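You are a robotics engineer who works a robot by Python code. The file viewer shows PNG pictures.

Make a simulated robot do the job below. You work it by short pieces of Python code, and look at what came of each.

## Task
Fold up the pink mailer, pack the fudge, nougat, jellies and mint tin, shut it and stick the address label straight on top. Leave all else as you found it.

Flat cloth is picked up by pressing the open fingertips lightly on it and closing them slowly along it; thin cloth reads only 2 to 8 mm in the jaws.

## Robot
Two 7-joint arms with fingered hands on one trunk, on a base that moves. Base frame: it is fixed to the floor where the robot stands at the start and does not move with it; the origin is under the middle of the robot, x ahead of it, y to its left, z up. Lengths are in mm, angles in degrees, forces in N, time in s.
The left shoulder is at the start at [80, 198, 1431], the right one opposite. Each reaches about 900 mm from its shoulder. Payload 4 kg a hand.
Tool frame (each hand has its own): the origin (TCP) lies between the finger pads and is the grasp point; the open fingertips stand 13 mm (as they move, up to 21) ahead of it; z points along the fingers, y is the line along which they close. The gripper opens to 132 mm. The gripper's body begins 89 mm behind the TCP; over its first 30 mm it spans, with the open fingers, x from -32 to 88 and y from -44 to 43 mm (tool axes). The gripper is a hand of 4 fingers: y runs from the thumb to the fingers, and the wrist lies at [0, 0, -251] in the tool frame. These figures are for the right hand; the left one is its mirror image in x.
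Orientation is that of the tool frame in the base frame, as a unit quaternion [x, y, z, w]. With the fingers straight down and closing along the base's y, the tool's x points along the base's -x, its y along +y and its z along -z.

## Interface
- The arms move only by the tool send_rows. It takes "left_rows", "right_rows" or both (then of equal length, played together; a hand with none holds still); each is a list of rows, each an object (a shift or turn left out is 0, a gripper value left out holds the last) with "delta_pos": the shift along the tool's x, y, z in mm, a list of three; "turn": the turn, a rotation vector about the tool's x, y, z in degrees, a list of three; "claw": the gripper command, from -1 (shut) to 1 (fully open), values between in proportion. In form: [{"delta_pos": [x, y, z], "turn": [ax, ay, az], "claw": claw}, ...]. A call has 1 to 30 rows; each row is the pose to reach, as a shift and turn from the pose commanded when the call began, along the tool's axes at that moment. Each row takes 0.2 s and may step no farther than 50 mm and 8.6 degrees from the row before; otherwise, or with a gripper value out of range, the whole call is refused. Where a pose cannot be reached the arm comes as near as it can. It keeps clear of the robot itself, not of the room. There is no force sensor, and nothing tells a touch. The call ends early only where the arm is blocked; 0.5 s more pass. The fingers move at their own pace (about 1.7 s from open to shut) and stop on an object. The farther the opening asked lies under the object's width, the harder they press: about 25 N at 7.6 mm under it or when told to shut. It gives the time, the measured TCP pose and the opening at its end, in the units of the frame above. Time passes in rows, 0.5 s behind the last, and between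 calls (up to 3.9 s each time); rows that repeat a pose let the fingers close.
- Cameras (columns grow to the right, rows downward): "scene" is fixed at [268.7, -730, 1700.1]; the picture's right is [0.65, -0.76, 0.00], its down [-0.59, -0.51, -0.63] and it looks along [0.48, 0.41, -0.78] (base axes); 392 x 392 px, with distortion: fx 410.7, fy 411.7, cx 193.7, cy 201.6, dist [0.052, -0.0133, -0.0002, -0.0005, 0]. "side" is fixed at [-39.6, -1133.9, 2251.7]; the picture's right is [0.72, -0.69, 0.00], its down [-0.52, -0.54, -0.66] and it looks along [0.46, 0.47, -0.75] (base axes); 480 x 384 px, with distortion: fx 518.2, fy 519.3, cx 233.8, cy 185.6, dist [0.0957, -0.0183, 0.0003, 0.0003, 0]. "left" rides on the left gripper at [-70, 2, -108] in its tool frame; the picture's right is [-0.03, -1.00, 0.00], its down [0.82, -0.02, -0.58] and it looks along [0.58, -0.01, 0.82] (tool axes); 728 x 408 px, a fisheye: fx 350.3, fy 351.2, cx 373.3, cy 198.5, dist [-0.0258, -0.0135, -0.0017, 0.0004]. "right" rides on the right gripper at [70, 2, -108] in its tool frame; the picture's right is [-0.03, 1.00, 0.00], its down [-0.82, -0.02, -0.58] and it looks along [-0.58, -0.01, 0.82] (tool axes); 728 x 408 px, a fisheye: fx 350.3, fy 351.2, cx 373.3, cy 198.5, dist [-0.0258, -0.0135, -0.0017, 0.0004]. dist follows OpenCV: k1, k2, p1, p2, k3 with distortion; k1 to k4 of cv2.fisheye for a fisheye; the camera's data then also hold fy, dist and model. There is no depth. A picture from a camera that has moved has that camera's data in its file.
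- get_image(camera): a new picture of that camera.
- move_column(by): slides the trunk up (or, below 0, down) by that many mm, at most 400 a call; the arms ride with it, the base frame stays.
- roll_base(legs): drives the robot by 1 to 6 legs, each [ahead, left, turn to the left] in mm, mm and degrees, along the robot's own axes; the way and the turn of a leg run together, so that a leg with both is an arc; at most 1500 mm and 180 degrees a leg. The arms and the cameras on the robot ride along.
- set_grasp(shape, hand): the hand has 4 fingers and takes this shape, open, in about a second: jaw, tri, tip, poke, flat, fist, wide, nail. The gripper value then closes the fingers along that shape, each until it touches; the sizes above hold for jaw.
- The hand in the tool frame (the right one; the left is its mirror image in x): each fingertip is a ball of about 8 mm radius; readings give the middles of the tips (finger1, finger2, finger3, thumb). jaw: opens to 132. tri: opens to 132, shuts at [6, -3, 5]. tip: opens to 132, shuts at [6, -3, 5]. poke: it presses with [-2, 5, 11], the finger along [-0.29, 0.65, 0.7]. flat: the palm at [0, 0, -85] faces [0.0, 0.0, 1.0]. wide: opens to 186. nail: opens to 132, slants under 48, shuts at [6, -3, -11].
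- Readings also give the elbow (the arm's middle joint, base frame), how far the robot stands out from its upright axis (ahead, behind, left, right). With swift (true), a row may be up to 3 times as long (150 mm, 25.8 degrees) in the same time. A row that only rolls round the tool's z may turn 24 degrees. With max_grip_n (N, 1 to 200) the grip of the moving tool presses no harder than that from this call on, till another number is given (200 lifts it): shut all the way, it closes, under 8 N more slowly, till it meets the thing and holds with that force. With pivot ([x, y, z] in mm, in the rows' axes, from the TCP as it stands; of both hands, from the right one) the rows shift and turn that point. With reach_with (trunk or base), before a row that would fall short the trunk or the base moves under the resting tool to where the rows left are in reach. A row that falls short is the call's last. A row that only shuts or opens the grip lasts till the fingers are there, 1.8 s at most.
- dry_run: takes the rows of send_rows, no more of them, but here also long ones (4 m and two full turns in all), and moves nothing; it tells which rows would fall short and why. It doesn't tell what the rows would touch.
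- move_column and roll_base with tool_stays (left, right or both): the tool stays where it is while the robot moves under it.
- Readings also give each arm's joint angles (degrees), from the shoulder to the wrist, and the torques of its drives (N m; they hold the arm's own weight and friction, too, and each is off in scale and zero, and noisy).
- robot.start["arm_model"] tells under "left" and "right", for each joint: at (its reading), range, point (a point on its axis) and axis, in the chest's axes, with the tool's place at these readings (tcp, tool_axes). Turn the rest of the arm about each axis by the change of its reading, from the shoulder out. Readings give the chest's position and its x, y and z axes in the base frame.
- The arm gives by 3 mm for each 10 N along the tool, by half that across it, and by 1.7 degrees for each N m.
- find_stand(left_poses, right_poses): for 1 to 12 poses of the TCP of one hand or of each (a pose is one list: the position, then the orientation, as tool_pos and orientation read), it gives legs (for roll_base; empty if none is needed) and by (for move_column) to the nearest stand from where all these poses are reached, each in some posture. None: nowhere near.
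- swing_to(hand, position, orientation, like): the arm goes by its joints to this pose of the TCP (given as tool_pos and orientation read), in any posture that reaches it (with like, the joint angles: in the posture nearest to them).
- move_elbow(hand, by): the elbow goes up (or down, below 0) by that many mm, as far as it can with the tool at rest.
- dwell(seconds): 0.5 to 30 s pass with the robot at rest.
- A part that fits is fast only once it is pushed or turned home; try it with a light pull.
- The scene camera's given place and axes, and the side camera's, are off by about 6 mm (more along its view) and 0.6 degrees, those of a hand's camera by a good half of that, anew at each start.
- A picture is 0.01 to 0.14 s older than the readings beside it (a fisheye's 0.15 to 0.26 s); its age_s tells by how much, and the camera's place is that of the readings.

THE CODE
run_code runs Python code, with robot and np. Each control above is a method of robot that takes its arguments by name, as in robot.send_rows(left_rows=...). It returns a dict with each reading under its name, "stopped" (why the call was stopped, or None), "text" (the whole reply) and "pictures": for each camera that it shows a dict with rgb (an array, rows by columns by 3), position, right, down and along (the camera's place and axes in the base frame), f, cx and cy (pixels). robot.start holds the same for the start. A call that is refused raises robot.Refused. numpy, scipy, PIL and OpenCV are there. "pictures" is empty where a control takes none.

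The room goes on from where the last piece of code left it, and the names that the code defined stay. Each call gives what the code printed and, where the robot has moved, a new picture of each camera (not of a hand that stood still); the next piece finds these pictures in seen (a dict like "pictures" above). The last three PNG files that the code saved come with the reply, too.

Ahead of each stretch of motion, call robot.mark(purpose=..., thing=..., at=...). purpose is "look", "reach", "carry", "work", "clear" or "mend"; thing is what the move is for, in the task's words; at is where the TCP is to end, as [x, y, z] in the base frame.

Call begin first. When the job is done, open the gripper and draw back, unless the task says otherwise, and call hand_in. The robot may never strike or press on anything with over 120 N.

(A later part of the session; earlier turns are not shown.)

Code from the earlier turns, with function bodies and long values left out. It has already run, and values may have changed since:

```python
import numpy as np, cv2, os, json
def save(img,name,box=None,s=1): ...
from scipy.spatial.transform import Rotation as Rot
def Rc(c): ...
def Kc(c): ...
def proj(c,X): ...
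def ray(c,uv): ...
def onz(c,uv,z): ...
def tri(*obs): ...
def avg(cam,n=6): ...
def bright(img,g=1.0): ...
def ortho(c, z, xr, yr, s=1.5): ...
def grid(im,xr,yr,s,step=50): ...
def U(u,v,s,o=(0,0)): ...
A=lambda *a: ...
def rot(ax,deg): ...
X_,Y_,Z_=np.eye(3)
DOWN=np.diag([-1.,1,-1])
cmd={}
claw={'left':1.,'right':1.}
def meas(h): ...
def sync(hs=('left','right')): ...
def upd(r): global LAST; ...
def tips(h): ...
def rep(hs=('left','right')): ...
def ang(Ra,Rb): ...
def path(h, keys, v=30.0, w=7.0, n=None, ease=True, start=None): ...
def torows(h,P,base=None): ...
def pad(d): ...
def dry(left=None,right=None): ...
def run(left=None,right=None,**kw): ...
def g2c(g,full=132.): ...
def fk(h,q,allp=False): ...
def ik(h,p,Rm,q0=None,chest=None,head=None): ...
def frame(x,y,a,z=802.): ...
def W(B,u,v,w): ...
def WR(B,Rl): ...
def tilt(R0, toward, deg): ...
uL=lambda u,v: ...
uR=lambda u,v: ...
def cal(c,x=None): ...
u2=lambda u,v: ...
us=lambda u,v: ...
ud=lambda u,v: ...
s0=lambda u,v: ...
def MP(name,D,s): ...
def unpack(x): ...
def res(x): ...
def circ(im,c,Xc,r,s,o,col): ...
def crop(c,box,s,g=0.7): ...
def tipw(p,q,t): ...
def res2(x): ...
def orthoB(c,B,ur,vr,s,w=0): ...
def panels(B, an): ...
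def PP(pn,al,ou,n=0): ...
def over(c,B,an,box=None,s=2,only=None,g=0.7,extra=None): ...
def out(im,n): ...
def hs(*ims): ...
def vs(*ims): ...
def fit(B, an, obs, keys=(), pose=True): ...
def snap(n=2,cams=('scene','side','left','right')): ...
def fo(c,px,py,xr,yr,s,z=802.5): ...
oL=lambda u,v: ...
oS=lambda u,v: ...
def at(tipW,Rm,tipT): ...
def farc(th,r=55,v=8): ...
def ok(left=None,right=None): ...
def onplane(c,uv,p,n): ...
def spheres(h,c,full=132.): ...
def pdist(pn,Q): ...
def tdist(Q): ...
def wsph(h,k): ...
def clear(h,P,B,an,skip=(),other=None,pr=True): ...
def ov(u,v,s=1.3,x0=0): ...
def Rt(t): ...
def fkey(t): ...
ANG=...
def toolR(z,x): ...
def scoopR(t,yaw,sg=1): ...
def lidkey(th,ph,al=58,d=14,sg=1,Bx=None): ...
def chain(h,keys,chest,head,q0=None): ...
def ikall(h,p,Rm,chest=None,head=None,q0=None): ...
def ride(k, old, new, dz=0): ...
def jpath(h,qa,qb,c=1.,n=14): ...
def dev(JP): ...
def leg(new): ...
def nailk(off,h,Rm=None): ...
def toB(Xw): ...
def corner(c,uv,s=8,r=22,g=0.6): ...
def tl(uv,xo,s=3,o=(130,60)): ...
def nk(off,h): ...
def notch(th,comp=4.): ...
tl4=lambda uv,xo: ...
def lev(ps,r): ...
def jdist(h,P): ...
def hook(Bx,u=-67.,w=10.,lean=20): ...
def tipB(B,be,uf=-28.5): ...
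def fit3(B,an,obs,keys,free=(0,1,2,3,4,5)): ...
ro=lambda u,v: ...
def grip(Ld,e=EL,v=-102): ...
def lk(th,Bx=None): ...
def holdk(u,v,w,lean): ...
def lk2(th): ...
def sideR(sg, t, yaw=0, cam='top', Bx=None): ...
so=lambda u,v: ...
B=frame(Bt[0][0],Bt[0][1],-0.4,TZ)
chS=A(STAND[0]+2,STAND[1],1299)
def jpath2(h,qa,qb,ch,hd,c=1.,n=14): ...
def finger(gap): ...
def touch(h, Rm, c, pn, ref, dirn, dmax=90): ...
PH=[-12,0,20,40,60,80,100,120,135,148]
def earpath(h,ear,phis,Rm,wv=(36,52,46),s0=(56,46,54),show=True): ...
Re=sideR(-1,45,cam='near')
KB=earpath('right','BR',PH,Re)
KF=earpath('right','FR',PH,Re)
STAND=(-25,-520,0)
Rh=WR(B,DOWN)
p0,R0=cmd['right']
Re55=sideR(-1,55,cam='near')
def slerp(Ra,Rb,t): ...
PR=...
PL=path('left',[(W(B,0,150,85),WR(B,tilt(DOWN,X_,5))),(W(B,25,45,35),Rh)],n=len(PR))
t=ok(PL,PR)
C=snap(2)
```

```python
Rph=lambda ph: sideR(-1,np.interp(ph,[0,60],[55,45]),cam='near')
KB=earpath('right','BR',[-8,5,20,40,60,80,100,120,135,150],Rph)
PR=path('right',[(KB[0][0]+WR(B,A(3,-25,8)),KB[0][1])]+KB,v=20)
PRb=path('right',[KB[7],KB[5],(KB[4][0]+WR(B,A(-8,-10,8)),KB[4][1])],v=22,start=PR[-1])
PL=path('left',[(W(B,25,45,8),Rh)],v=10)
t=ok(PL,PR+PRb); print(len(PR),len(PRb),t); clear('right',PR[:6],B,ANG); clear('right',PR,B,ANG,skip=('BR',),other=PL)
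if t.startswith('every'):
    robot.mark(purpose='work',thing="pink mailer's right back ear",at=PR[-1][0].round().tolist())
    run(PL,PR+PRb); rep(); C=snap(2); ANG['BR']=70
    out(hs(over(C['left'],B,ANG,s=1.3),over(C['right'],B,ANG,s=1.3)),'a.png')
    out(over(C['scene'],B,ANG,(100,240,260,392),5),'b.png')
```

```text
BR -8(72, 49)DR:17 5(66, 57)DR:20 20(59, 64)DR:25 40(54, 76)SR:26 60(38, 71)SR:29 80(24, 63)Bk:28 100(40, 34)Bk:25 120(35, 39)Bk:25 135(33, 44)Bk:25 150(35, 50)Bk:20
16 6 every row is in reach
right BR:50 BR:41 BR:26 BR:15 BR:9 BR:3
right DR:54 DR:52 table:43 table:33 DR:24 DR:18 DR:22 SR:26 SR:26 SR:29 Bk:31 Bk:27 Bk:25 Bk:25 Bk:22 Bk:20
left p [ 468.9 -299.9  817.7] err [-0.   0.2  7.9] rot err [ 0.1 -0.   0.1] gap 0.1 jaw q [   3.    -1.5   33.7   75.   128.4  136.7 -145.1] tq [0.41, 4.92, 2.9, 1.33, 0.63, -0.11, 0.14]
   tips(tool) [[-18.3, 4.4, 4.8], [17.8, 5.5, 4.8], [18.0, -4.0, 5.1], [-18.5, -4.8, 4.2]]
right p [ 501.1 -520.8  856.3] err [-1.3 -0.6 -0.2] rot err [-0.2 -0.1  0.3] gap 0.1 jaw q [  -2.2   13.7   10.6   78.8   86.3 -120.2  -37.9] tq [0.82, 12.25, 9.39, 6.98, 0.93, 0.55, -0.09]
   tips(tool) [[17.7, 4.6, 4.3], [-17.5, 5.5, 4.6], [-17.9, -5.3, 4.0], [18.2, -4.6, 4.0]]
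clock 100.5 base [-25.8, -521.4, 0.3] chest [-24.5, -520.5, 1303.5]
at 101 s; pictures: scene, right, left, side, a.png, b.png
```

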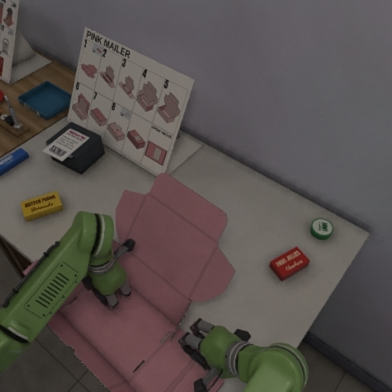

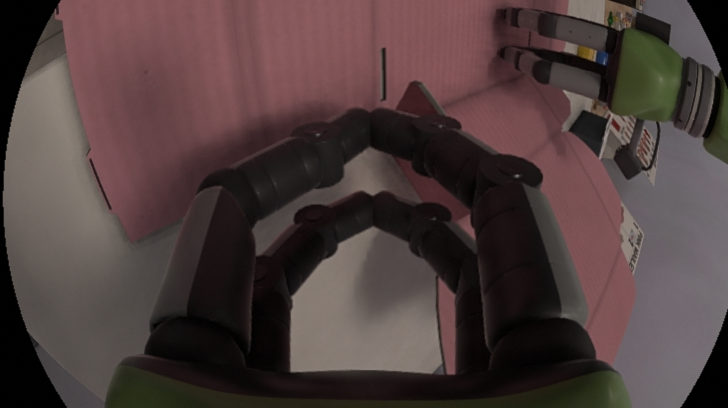

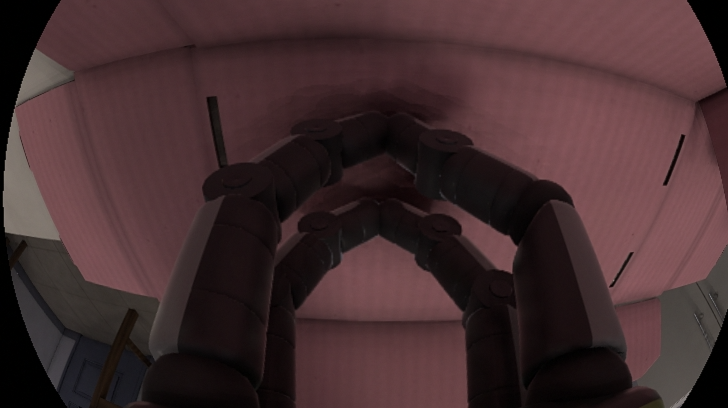

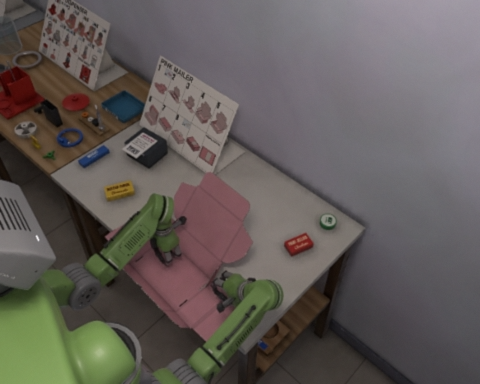

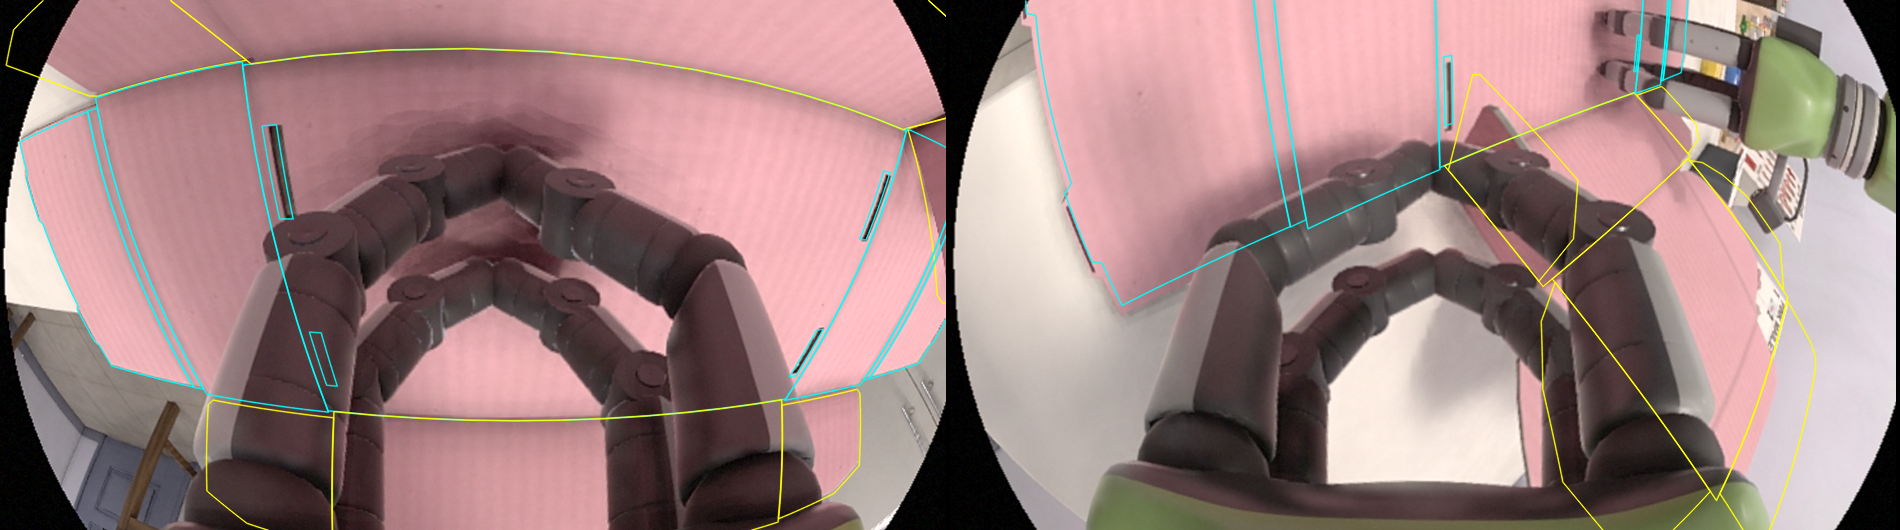

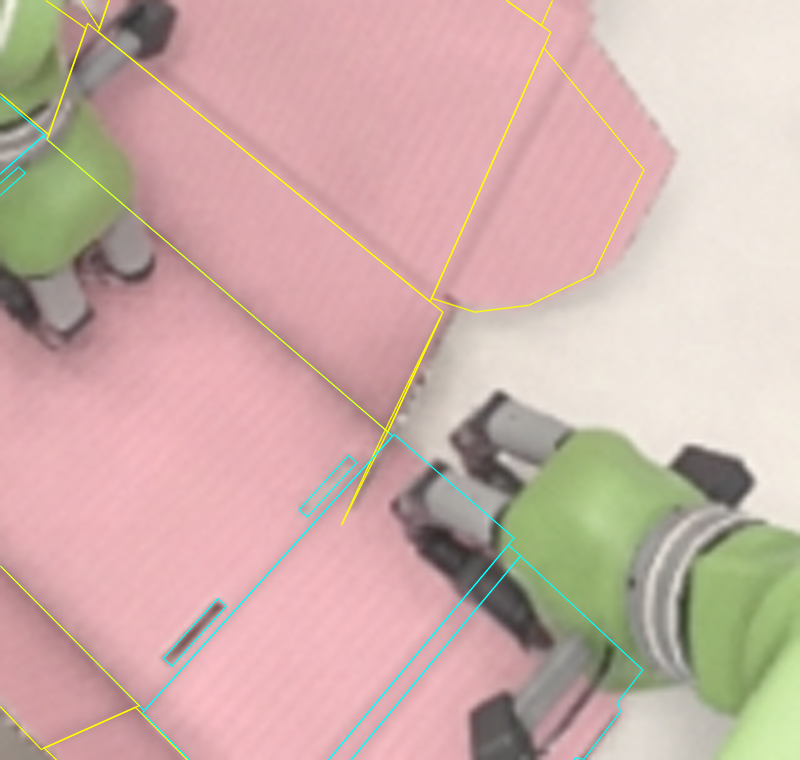

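```python
so=lambda u,v:U(u,v,5,(100,240))
ob=[(C['scene'],so(677,155),'DR',121,61.5),(C['scene'],so(627,258),'DR',65,61.5),(C['scene'],so(448,294),'Lid',-107.5,0),(C['scene'],so(357,495),'BR',5,71),(C['scene'],(165,172.5),'Tk',92,63),
 (C['right'],ov(1490,105,x0=950),'BR',5,71),(C['right'],ov(1448,60,x0=950),'base',-111.5,25),(C['right'],ov(1449,130,x0=950),'base',-111.5,57),(C['right'],ov(1124,311,x0=950),'IR',71,69),
 (C['left'],ov(275,126),'base',111.5,57),(C['left'],ov(888,175),'base',-111.5,57),(C['left'],ov(866,240),'base',-111.5,25)]
B,ANG=fit(B,ANG,ob,['Bk','Lid','BR'])
out(hs(over(C['right'],B,ANG,s=1.3),over(C['scene'],B,ANG,(0,140,290,392),3)),'a.png')
```

```text
fit [ 443.9 -346.4    0. ] {'Bk': 47.7, 'Lid': -2.1, 'BR': 68.9} res [2.4 1.  0.5 2.  0.5 0.2 2.4 2.9 1.5 2.4 4.5 2.4]
at 101 s; pictures: a.png
```

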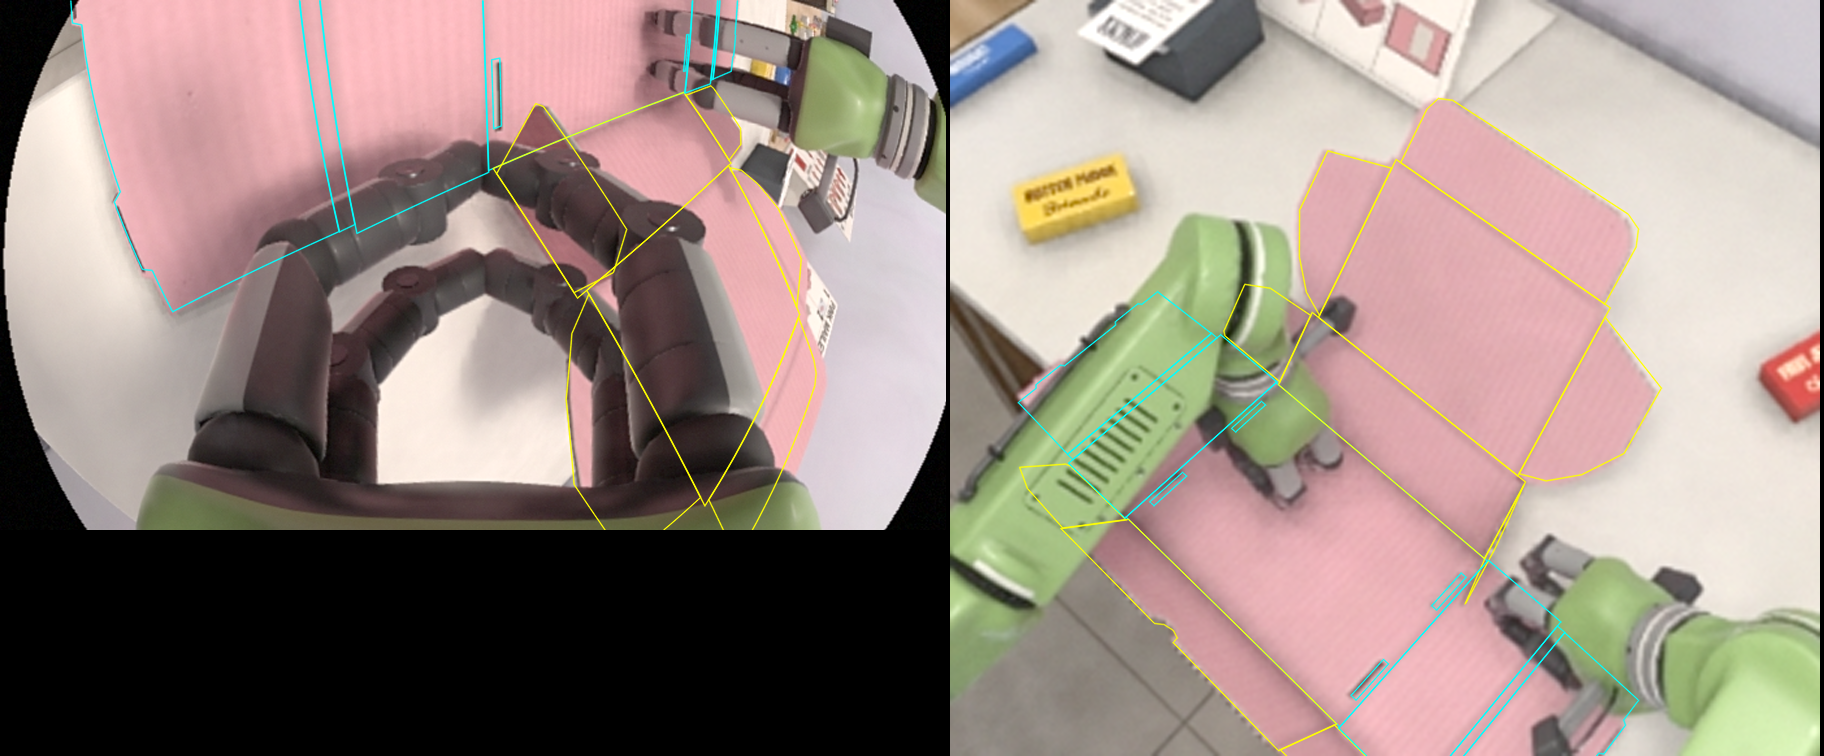

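```python
sync(['right'])
KF=earpath('right','FR',[-8,5,20,40,60,80,100,120,135,150],Rph)
PR=path('right',[(W(B,-20,-205,62),Rph(30)),(W(B,-125,-212,50),Rph(0)),(KF[0][0]+WR(B,A(-6,-18,4)),KF[0][1])],v=36)
PR+=path('right',KF,v=20,start=PR[-1])
PRb=path('right',[KF[7],KF[5],(KF[4][0]+WR(B,A(8,-10,8)),KF[4][1])],v=22,start=PR[-1])
t=ok(None,PR+PRb); print(len(PR),len(PRb),t); clear('right',PR[:14],B,ANG)
for q,e,pts in chain('right',[k[:2] for k in PR[::3]],None,None): print(q.round(),round(e,1),pts[2].round(),pts[3].round())
```

```text
FR -8(70, 47)F:35 5(68, 57)SR:41 20(60, 65)SR:30 40(53, 77)SR:26 60(35, 72)SR:29 80(21, 62)F:29 100(39, 35)F:25 120(34, 39)F:25 135(33, 44)F:24 150(25, 37)F:20
20 6 every row is in reach
right BR:21 BR:34 IR:45 FR:33 FR:14 FR:11 FR:10 FR:14 FR:12 FR:6 FR:-5 FR:-8 FR:-6 FR:-3
[  -1.   11.   11.   81.   88. -122.  -37.] 0.0 [  87. -716. 1139.] [ 185. -714.  998.]
[   6.   -8.   15.   98.  101. -131.  -34.] 0.0 [  32. -714. 1137.] [  88. -720.  975.]
[   7.  -23.   12.  110.  100. -125.  -43.] 0.0 [ -12. -709. 1149.] [  -9. -709.  978.]
[   0.  -23.   11.  110.   94. -116.  -45.] 0.0 [ -12. -717. 1149.] [ -13. -717.  978.]
[   0.  -15.   14.  105.   92. -123.  -37.] 0.0 [  10. -717. 1142.] [  42. -717.  973.]
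[  -9.   -7.   14.  100.   84. -118.  -32.] 0.0 [  33. -720. 1137.] [  89. -711.  975.]
[ -17.   -3.   13.   97.   78. -109.  -32.] 0.0 [  44. -720. 1136.] [ 105. -702.  976.]
at 101 s; pictures: scene, side
```

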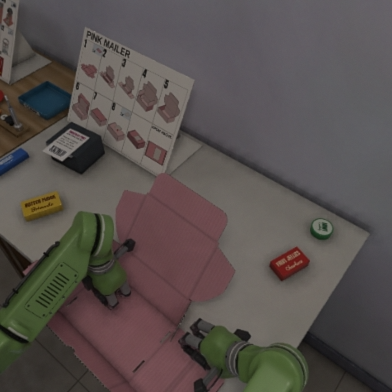

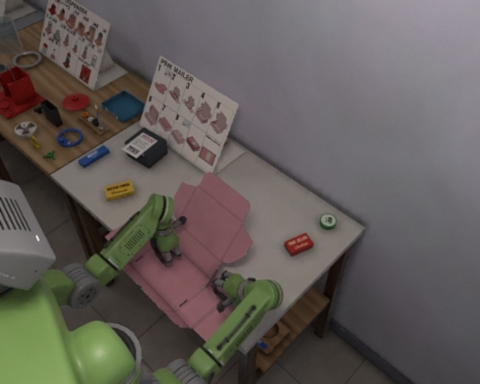

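```python
import inspect
print(B, ANG)
rep('lr') if False else None
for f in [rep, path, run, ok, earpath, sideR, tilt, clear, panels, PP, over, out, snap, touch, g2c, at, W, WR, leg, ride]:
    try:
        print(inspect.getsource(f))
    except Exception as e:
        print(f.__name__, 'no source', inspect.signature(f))
```

```text
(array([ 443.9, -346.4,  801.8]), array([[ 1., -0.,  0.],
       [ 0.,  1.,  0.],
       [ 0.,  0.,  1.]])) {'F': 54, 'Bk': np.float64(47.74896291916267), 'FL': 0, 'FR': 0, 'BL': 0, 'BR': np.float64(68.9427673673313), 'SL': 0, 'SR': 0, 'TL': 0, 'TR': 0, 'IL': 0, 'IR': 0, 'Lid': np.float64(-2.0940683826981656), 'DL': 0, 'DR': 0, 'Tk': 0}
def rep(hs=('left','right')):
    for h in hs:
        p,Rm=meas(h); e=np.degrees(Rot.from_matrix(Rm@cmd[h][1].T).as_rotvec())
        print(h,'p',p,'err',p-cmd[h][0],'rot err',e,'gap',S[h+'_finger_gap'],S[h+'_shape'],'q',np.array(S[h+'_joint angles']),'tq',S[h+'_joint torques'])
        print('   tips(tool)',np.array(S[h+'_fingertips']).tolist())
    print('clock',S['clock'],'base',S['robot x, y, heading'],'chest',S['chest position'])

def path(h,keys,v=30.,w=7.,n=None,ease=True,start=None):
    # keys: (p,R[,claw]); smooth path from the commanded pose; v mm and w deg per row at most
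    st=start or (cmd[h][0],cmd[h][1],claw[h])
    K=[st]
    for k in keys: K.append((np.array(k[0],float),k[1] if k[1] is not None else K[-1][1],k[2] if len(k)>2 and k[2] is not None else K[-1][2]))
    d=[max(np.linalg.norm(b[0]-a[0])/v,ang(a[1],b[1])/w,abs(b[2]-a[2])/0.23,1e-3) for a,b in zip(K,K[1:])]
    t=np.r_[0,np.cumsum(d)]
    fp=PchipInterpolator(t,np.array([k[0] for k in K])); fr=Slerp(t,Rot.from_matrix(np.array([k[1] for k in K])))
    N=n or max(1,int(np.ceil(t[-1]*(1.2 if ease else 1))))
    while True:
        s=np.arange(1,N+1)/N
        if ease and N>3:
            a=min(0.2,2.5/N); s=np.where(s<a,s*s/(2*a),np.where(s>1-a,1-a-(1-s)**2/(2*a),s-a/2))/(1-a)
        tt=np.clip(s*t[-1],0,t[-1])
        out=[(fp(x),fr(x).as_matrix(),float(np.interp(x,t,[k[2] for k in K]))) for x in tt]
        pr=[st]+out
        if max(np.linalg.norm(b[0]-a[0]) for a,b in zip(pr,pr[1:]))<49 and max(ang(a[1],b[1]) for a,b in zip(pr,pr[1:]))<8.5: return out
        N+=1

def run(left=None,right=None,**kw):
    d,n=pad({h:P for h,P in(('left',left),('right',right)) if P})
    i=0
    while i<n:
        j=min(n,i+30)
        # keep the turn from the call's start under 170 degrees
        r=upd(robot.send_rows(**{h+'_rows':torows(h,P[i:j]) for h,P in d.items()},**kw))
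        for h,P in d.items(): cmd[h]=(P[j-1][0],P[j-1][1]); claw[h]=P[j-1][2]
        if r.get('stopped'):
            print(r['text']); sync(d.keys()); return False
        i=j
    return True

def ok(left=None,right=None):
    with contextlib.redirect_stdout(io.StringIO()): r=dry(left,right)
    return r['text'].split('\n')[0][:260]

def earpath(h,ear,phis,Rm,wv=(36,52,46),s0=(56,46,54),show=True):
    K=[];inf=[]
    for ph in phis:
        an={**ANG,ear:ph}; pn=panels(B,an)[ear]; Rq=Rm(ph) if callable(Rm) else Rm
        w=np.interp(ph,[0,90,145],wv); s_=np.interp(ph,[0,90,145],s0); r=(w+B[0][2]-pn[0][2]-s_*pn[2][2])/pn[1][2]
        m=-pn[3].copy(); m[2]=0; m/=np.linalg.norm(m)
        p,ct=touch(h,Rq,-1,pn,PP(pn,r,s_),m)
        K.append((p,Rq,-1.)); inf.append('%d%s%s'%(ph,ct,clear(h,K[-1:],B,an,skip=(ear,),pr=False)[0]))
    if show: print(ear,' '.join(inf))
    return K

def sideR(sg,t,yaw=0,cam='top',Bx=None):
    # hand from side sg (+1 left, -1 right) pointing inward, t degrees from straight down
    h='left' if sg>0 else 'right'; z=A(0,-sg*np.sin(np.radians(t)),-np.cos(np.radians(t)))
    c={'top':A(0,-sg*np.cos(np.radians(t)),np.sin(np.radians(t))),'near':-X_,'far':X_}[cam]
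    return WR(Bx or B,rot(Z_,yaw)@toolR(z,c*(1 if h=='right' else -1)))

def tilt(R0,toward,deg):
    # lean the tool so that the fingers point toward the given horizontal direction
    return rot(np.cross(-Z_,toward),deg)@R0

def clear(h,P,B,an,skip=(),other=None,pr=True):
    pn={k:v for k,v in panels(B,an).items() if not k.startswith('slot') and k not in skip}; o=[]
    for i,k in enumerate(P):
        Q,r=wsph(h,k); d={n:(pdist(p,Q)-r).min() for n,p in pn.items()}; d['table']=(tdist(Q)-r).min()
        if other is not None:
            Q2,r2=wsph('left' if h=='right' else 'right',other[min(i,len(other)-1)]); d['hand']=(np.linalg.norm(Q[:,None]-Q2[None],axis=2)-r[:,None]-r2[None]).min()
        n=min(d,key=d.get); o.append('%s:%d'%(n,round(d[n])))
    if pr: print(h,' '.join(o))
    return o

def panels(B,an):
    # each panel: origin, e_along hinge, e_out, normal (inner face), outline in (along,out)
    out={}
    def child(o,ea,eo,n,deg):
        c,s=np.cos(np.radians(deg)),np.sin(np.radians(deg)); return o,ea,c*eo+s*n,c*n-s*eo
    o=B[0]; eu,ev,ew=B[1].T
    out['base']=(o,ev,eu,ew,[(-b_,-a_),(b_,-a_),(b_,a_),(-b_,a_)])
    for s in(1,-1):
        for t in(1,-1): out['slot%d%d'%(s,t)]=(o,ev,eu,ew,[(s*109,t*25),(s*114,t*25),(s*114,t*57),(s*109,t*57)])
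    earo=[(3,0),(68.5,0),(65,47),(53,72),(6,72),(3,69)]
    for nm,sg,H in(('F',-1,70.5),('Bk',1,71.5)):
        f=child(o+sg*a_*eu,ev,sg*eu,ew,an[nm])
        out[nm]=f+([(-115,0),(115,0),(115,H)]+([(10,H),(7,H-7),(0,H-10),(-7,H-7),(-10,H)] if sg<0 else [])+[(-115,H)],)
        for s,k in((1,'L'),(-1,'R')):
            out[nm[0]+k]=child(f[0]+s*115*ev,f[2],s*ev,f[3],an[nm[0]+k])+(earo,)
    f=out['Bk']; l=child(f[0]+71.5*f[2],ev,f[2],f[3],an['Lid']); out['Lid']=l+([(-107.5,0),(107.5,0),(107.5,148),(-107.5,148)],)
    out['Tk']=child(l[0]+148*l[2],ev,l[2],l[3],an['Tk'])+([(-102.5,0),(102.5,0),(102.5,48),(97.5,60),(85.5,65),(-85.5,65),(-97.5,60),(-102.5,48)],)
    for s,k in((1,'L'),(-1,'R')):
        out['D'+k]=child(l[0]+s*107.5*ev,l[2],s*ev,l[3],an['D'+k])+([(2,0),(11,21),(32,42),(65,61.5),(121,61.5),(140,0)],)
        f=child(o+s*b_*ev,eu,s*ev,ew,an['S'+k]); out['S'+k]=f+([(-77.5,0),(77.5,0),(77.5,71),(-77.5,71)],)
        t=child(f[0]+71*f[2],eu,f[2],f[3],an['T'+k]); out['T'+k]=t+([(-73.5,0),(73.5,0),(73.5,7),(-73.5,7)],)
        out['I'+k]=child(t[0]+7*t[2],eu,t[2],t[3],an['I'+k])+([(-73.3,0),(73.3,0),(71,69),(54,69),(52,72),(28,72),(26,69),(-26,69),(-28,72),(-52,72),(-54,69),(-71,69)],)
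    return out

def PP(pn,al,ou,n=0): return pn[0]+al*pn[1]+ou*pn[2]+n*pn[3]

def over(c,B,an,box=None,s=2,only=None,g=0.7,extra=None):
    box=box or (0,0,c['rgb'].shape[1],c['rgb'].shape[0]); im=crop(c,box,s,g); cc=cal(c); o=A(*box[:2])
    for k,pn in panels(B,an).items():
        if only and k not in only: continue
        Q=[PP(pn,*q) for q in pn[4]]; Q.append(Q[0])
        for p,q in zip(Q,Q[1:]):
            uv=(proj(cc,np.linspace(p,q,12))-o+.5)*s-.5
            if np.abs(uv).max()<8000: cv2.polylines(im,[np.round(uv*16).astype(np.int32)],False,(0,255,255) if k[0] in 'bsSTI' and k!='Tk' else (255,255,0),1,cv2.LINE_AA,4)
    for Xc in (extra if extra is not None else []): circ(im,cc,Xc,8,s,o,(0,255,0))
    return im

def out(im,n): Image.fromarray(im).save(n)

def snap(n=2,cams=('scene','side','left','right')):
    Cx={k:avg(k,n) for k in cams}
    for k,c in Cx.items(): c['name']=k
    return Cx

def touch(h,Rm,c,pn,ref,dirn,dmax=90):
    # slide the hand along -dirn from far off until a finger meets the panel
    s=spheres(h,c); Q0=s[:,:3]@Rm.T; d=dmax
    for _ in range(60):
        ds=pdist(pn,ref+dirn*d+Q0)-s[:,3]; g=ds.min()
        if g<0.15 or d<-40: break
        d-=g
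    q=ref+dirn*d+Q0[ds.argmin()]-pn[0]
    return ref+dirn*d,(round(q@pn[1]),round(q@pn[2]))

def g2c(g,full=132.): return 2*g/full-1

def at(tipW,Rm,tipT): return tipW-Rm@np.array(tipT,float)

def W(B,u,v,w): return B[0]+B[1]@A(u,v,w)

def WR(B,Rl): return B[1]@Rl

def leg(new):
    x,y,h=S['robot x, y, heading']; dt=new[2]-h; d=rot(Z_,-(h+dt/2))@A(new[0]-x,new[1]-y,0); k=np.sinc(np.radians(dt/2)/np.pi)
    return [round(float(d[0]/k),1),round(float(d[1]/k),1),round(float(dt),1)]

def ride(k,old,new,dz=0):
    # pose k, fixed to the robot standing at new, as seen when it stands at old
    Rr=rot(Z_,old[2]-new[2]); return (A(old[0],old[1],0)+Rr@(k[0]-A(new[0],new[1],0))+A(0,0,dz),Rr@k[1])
at 101 s; pictures: none, as the robot has not moved
```

```python
rep()
print(len(PR),len(PRb)); print(ok(right=PR+PRb))
for k in PR+PRb: print(np.round(toB(k[0])), np.round(k[1][:,2],2), k[2])
clear('right',PR+PRb,B,ANG,other=[(cmd['left'][0],cmd['left'][1],claw['left'])])
C=snap(2)
out(hs([over(C['scene'],B,ANG,s=2),over(C['side'],B,ANG,s=2)]) if False else over(C['scene'],B,ANG,s=2.5),'a.png')
out(over(C['right'],B,ANG,s=1.3),'b.png')
out(over(C['left'],B,ANG,s=1.3),'c.png')
```

```text
left p [ 468.9 -299.9  817.7] err [-0.   0.2  7.9] rot err [ 0.1 -0.   0.1] gap 0.1 jaw q [   3.    -1.5   33.7   75.   128.4  136.7 -145.1] tq [0.41, 4.92, 2.9, 1.33, 0.63, -0.11, 0.14]
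   tips(tool) [[-18.3, 4.4, 4.8], [17.8, 5.5, 4.8], [18.0, -4.0, 5.1], [-18.5, -4.8, 4.2]]
right p [ 501.1 -520.8  856.3] err [0. 0. 0.] rot err [0. 0. 0.] gap 0.1 jaw q [  -2.2   13.7   10.6   78.8   86.3 -120.2  -37.9] tq [0.82, 12.25, 9.39, 6.98, 0.93, 0.55, -0.09]
   tips(tool) [[17.7, 4.6, 4.3], [-17.5, 5.5, 4.6], [-17.9, -5.3, 4.0], [18.2, -4.6, 4.0]]
clock 100.5 base [-25.8, -521.4, 0.3] chest [-24.5, -520.5, 1303.5]
20 6
every row is in reach
[  47. -180.   56.] [ 0.   0.7 -0.7] -1.0
[  17. -194.   60.] [ 0.   0.7 -0.7] -1.0
[ -17. -205.   62.] [-0.   0.8 -0.7] -1.0
[ -54. -208.   60.] [-0.   0.8 -0.6] -1.0
[ -92. -211.   56.] [-0.   0.8 -0.6] -1.0
[-125. -212.   50.] [-0.   0.8 -0.6] -1.0
[-148. -193.   43.] [-0.   0.8 -0.6] -1.0
[-155. -182.   40.] [-0.   0.8 -0.6] -1.0
[-154. -175.   39.] [-0.   0.8 -0.6] -1.0
[-150. -164.   36.] [-0.   0.8 -0.6] -1.0
[-136. -175.   37.] [-0.   0.8 -0.6] -1.0
[-117. -182.   40.] [-0.   0.8 -0.6] -1.0
[ -97. -181.   43.] [-0.   0.8 -0.7] -1.0
[ -79. -174.   45.] [-0.   0.7 -0.7] -1.0
[ -65. -159.   48.] [-0.   0.7 -0.7] -1.0
[ -57. -140.   51.] [-0.   0.7 -0.7] -1.0
[ -49. -121.   50.] [-0.   0.7 -0.7] -1.0
[ -46. -103.   47.] [-0.   0.7 -0.7] -1.0
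[-49. -90.  46.] [-0.   0.7 -0.7] -1.0
[-51. -86.  46.] [-0.   0.7 -0.7] -1.0
[-49. -94.  47.] [-0.   0.7 -0.7] -1.0
[ -47. -113.   49.] [-0.   0.7 -0.7] -1.0
[ -53. -131.   49.] [-0.   0.7 -0.7] -1.0
[ -59. -149.   50.] [-0.   0.7 -0.7] -1.0
[ -61. -167.   53.] [-0.   0.7 -0.7] -1.0
[ -62. -175.   55.] [-0.   0.7 -0.7] -1.0
right BR:21 BR:34 IR:45 FR:33 FR:14 FR:11 FR:10 FR:14 FR:12 FR:6 FR:-5 FR:-8 FR:-6 FR:-3 FR:9 FR:18 FR:24 F:24 F:21 F:20 F:22 F:25 FR:20 FR:16 FR:16 FR:16
at 101 s; pictures: scene, side, a.png, b.png, c.png
```

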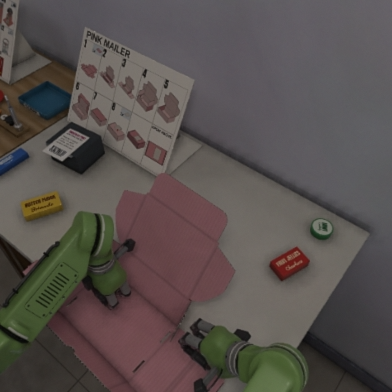

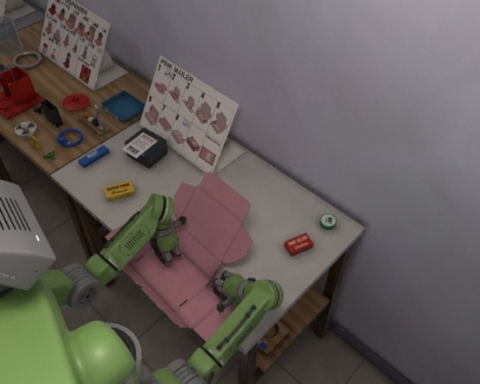

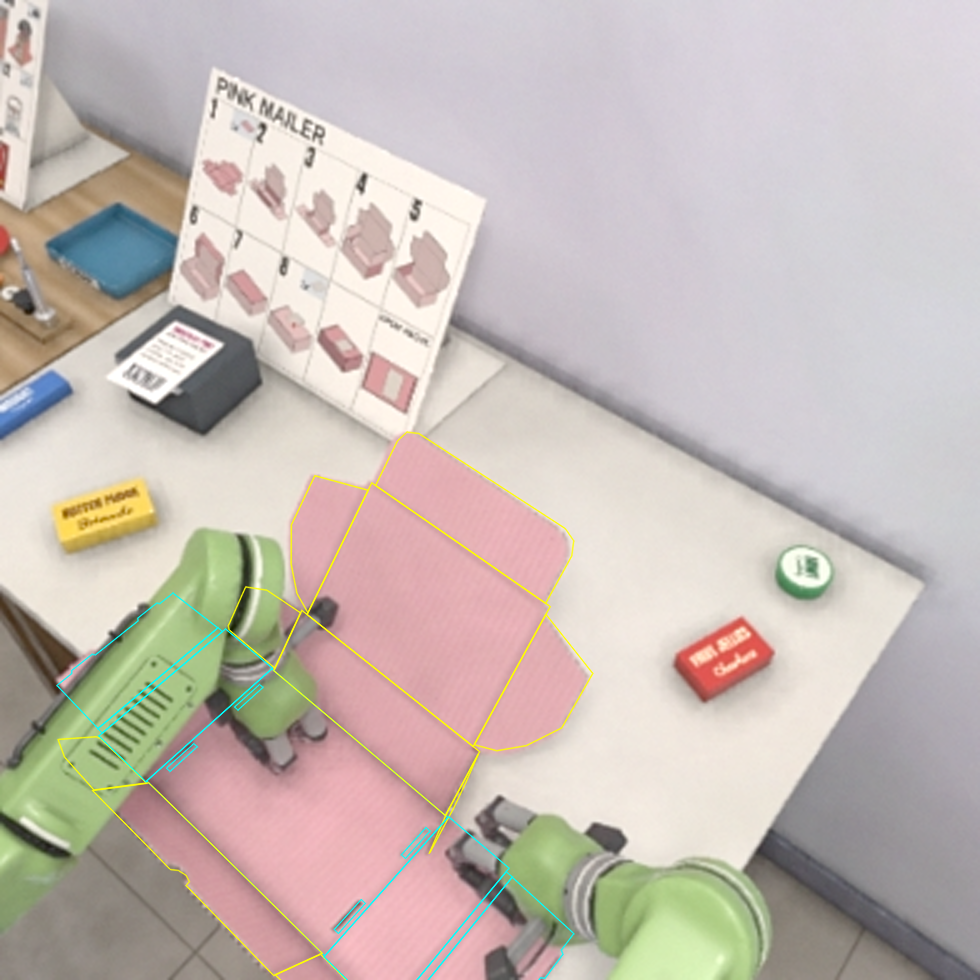

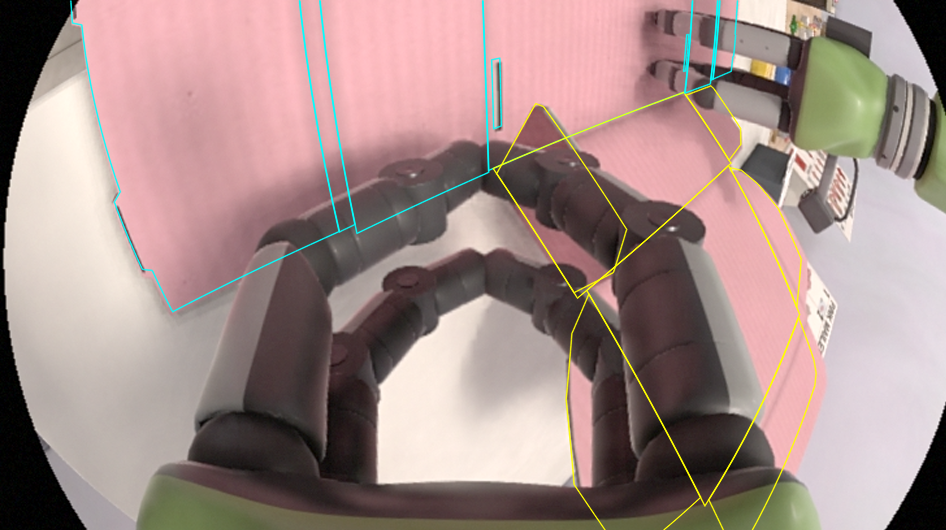

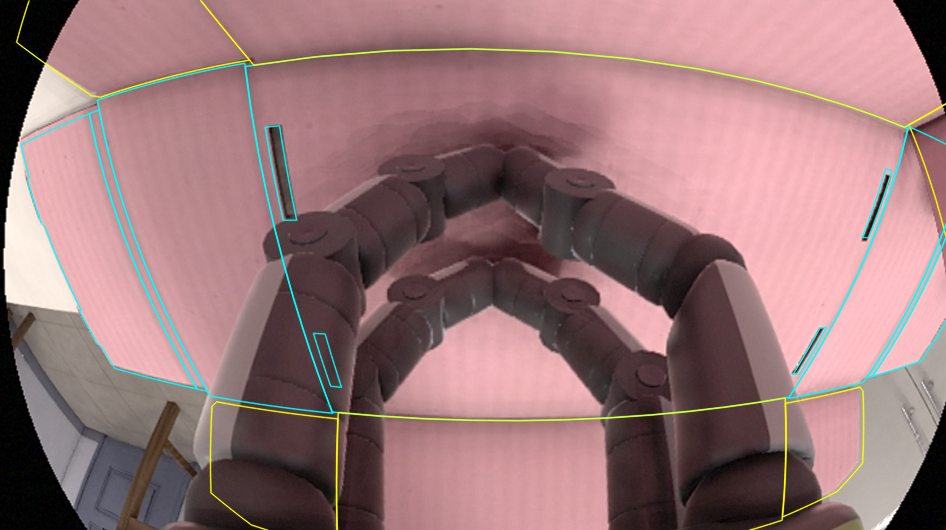

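```python
robot.mark(purpose='work',thing="pink mailer's right front ear",at=[float(x) for x in PR[-1][0]])
r=run(right=PR+PRb); print(r); rep()
ANG['FR']=70
C=snap(2)
out(over(C['scene'],B,ANG,s=2.5),'a.png')
out(over(C['right'],B,ANG,s=1.3),'b.png')
out(over(C['left'],B,ANG,s=1.3),'c.png')
```

```text
True
left p [ 469.  -299.9  817.7] err [0.1 0.2 7.9] rot err [-0.  -0.1  0.1] gap 0.1 jaw q [   3.    -1.5   34.2   74.9  127.8  137.5 -145.6] tq [0.44, 4.97, 3.4, 0.95, 0.6, -0.03, 0.11]
   tips(tool) [[-18.3, 4.4, 4.8], [17.8, 5.5, 4.8], [18.0, -4.0, 5.1], [-18.5, -4.8, 4.2]]
right p [ 383.3 -522.5  858. ] err [ 0.9 -0.9  1.5] rot err [ 0.3 -0.2 -0.4] gap 0.1 jaw q [  -2.7  -11.6   20.1   99.5   89.8 -124.8  -31.2] tq [0.31, 6.86, 8.27, 6.76, 0.9, 0.54, -0.02]
   tips(tool) [[17.7, 4.6, 4.3], [-17.5, 5.5, 4.6], [-17.9, -5.3, 4.0], [18.2, -4.6, 4.0]]
clock 106.1 base [-25.8, -521.3, 0.3] chest [-25.6, -520.4, 1300.3]
at 106 s; pictures: scene, right, side, a.png, b.png, c.png
```

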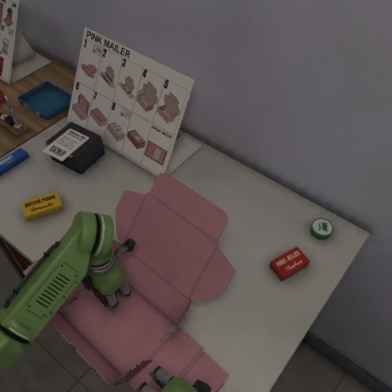

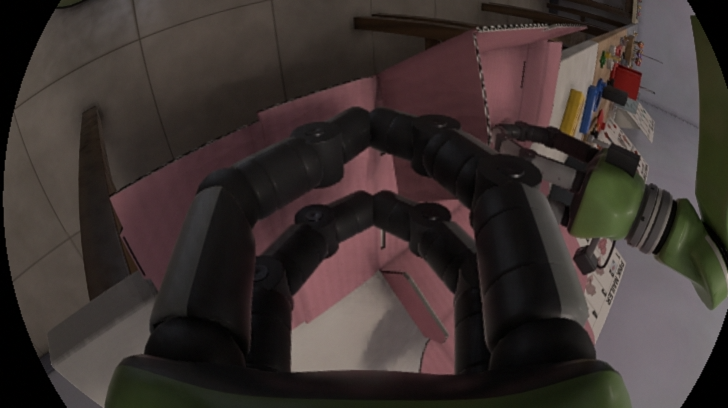

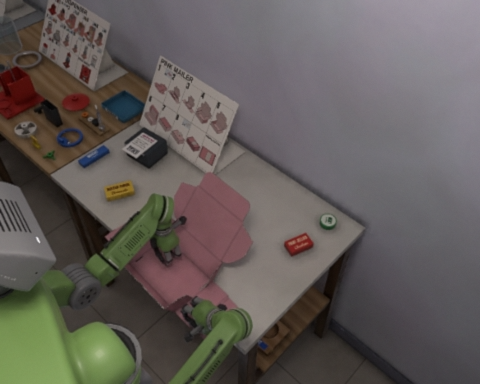

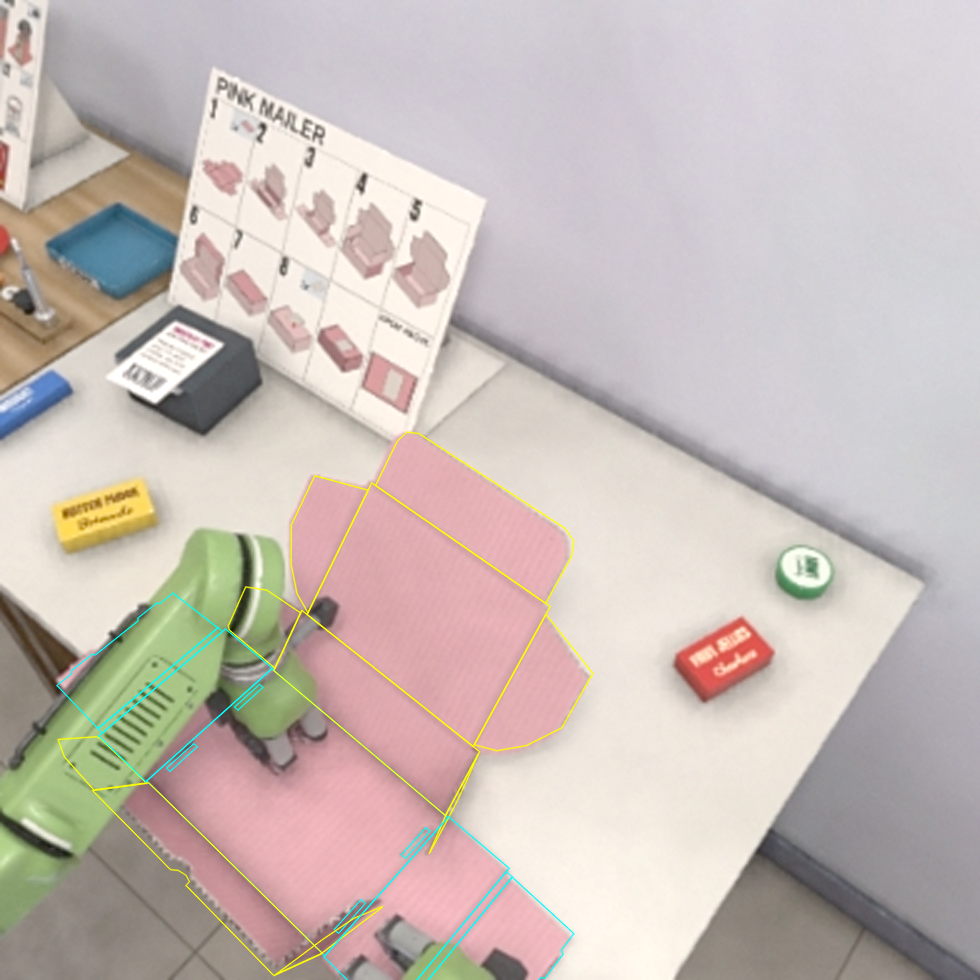

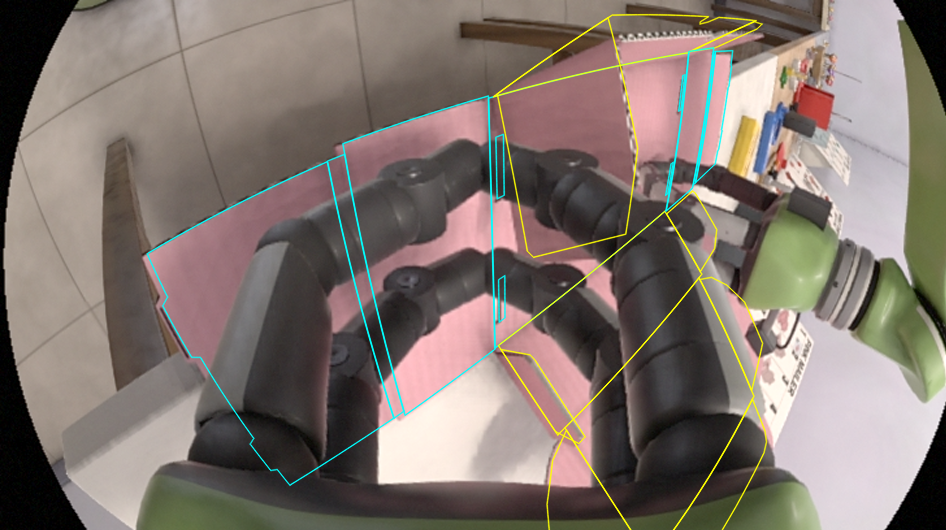

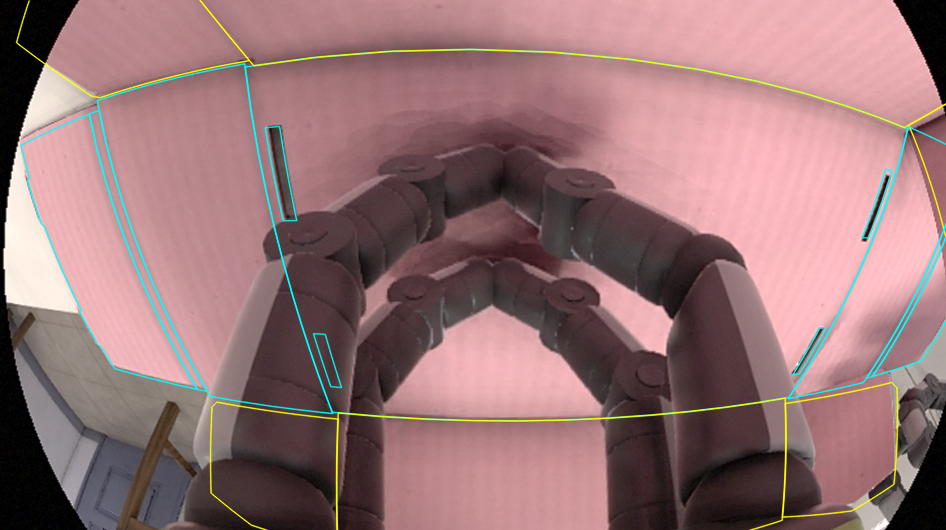

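```python
obs=[(C['right'],ov(617,37),'FR',68.5,0),(C['right'],ov(762,36),'F',115,70.5),(C['right'],ov(637,170),'FR',65,47),(C['right'],ov(493,98),'F',-115,0),(C['right'],ov(497,350),'Bk',-115,0),(C['right'],ov(583,441),'Bk',-115,71.5),
(C['scene'],U(275,967,2.5),'F',-115,70.5),(C['scene'],U(478,748,2.5),'Bk',-115,71.5)]
_,an=fit(B,ANG,obs,('F','FR'),pose=False); 
out(over(C['right'],B,an,s=1.3),'b.png'); out(over(C['scene'],B,an,(30,270,260,392),s=4),'a.png')
print(finger(132),finger(0),finger(60))
```

```text
fit [ 443.9 -346.4    0. ] {'F': 60.2, 'FR': 72.4} res [ 0.7  5.4  1.6  1.3  3.9 20.4  1.5  1.3]
[(np.float64(74.0), np.float64(5.0), np.float64(8.0)), (np.float64(73.6), np.float64(0.1999999999999993), np.float64(8.2)), (np.float64(73.2), np.float64(-4.600000000000001), np.float64(8.4)), (np.float64(72.8), np.float64(-9.399999999999999), np.float64(8.6)), (np.float64(72.4), np.float64(-14.200000000000003), np.float64(8.8)), (np.float64(72.0), np.float64(-19.0), np.float64(9.5)), (np.float64(70.16666666666667), np.float64(-24.333333333333332), np.float64(9.666666666666666)), (np.float64(68.33333333333333), np.float64(-29.666666666666664), np.float64(9.833333333333334)), (np.float64(66.5), np.float64(-35.0), np.float64(10.0)), (np.float64(64.66666666666667), np.float64(-40.33333333333333), np.float64(10.166666666666666)), (np.float64(62.83333333333333), np.float64(-45.66666666666667), np.float64(10.333333333333334)), (np.float64(61.0), np.float64(-51.0), np.float64(11.0)), (np.float64(57.0), np.float64(-57.714285714285715), np.float64(11.142857142857142)), (np.float64(53.0), np.float64(-64.42857142857143), np.float64(11.285714285714286)), (np.float64(49.0), np.float64(-71.14285714285714), np.float64(11.428571428571429)), (np.float64(45.0), np.float64(-77.85714285714286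), np.float64(11.571428571428571)), (np.float64(41.0), np.float64(-84.57142857142857), np.float64(11.714285714285714)), (np.float64(37.0), np.float64(-91.28571428571428), np.float64(11.857142857142858))] [(np.float64(8.0), np.float64(5.0), np.float64(8.0)), (np.float64(10.0), np.float64(0.7999999999999998), np.float64(8.2)), (np.float64(12.0), np.float64(-3.4000000000000004), np.float64(8.4)), (np.float64(14.0), np.float64(-7.6), np.float64(8.6)), (np.float64(16.0), np.float64(-11.8), np.float64(8.8)), (np.float64(18.0), np.float64(-16.0), np.float64(9.5)), (np.float64(20.5), np.float64(-20.833333333333332), np.float64(9.666666666666666)), (np.float64(23.0), np.float64(-25.666666666666664), np.float64(9.833333333333334)), (np.float64(25.5), np.float64(-30.5), np.float64(10.0)), (np.float64(28.0), np.float64(-35.33333333333333), np.float64(10.166666666666666)), (np.float64(30.5), np.float64(-40.16666666666667), np.float64(10.333333333333334)), (np.float64(33.0), np.float64(-45.0), np.float64(11.0)), (np.float64(33.0), np.float64(-52.57142857142857), np.float64(11.142857142857142)), (np.float64(33.0), np.float64(-60.14285714285714), np.float64(11.285714285714286)), (np.float64(33.0), np.float64(-67.71428571428571), np.float64(11.428571428571429)), (np.float64(33.0), np.float64(-75.28571428571428), np.float64(11.571428571428571)), (np.float64(33.0), np.float64(-82.85714285714286), np.float64(11.714285714285714)), (np.float64(33.0), np.float64(-90.42857142857142), np.float64(11.857142857142858))] [(np.float64(38.0), np.float64(5.0), np.float64(8.0)), (np.float64(38.8), np.float64(0.7999999999999998), np.float64(8.2)), (np.float64(39.6), np.float64(-3.4000000000000004), np.float64(8.4)), (np.float64(40.4), np.float64(-7.6), np.float64(8.6)), (np.float64(41.2), np.float64(-11.8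), np.float64(8.8)), (np.float64(42.0), np.float64(-16.0), np.float64(9.5)), (np.float64(44.333333333333336), np.float64(-20.833333333333332), np.float64(9.666666666666666)), (np.float64(46.666666666666664), np.float64(-25.666666666666664), np.float64(9.833333333333334)), (np.float64(49.0), np.float64(-30.5), np.float64(10.0)), (np.float64(51.33333333333333), np.float64(-35.33333333333333), np.float64(10.166666666666666)), (np.float64(53.66666666666667), np.float64(-40.16666666666667), np.float64(10.333333333333334)), (np.float64(56.0), np.float64(-45.0), np.float64(11.0)), (np.float64(52.714285714285715), np.float64(-52.57142857142857), np.float64(11.142857142857142)), (np.float64(49.42857142857143), np.float64(-60.14285714285714), np.float64(11.285714285714286)), (np.float64(46.142857142857146), np.float64(-67.71428571428571), np.float64(11.428571428571429)), (np.float64(42.85714285714286), np.float64(-75.28571428571428), np.float64(11.571428571428571)), (np.float64(39.57142857142857), np.float64(-82.85714285714286), np.float64(11.714285714285714)), (np.float64(36.28571428571429), np.float64(-90.42857142857142), np.float64(11.857142857142858))]
at 106 s; pictures: b.png, a.png
```

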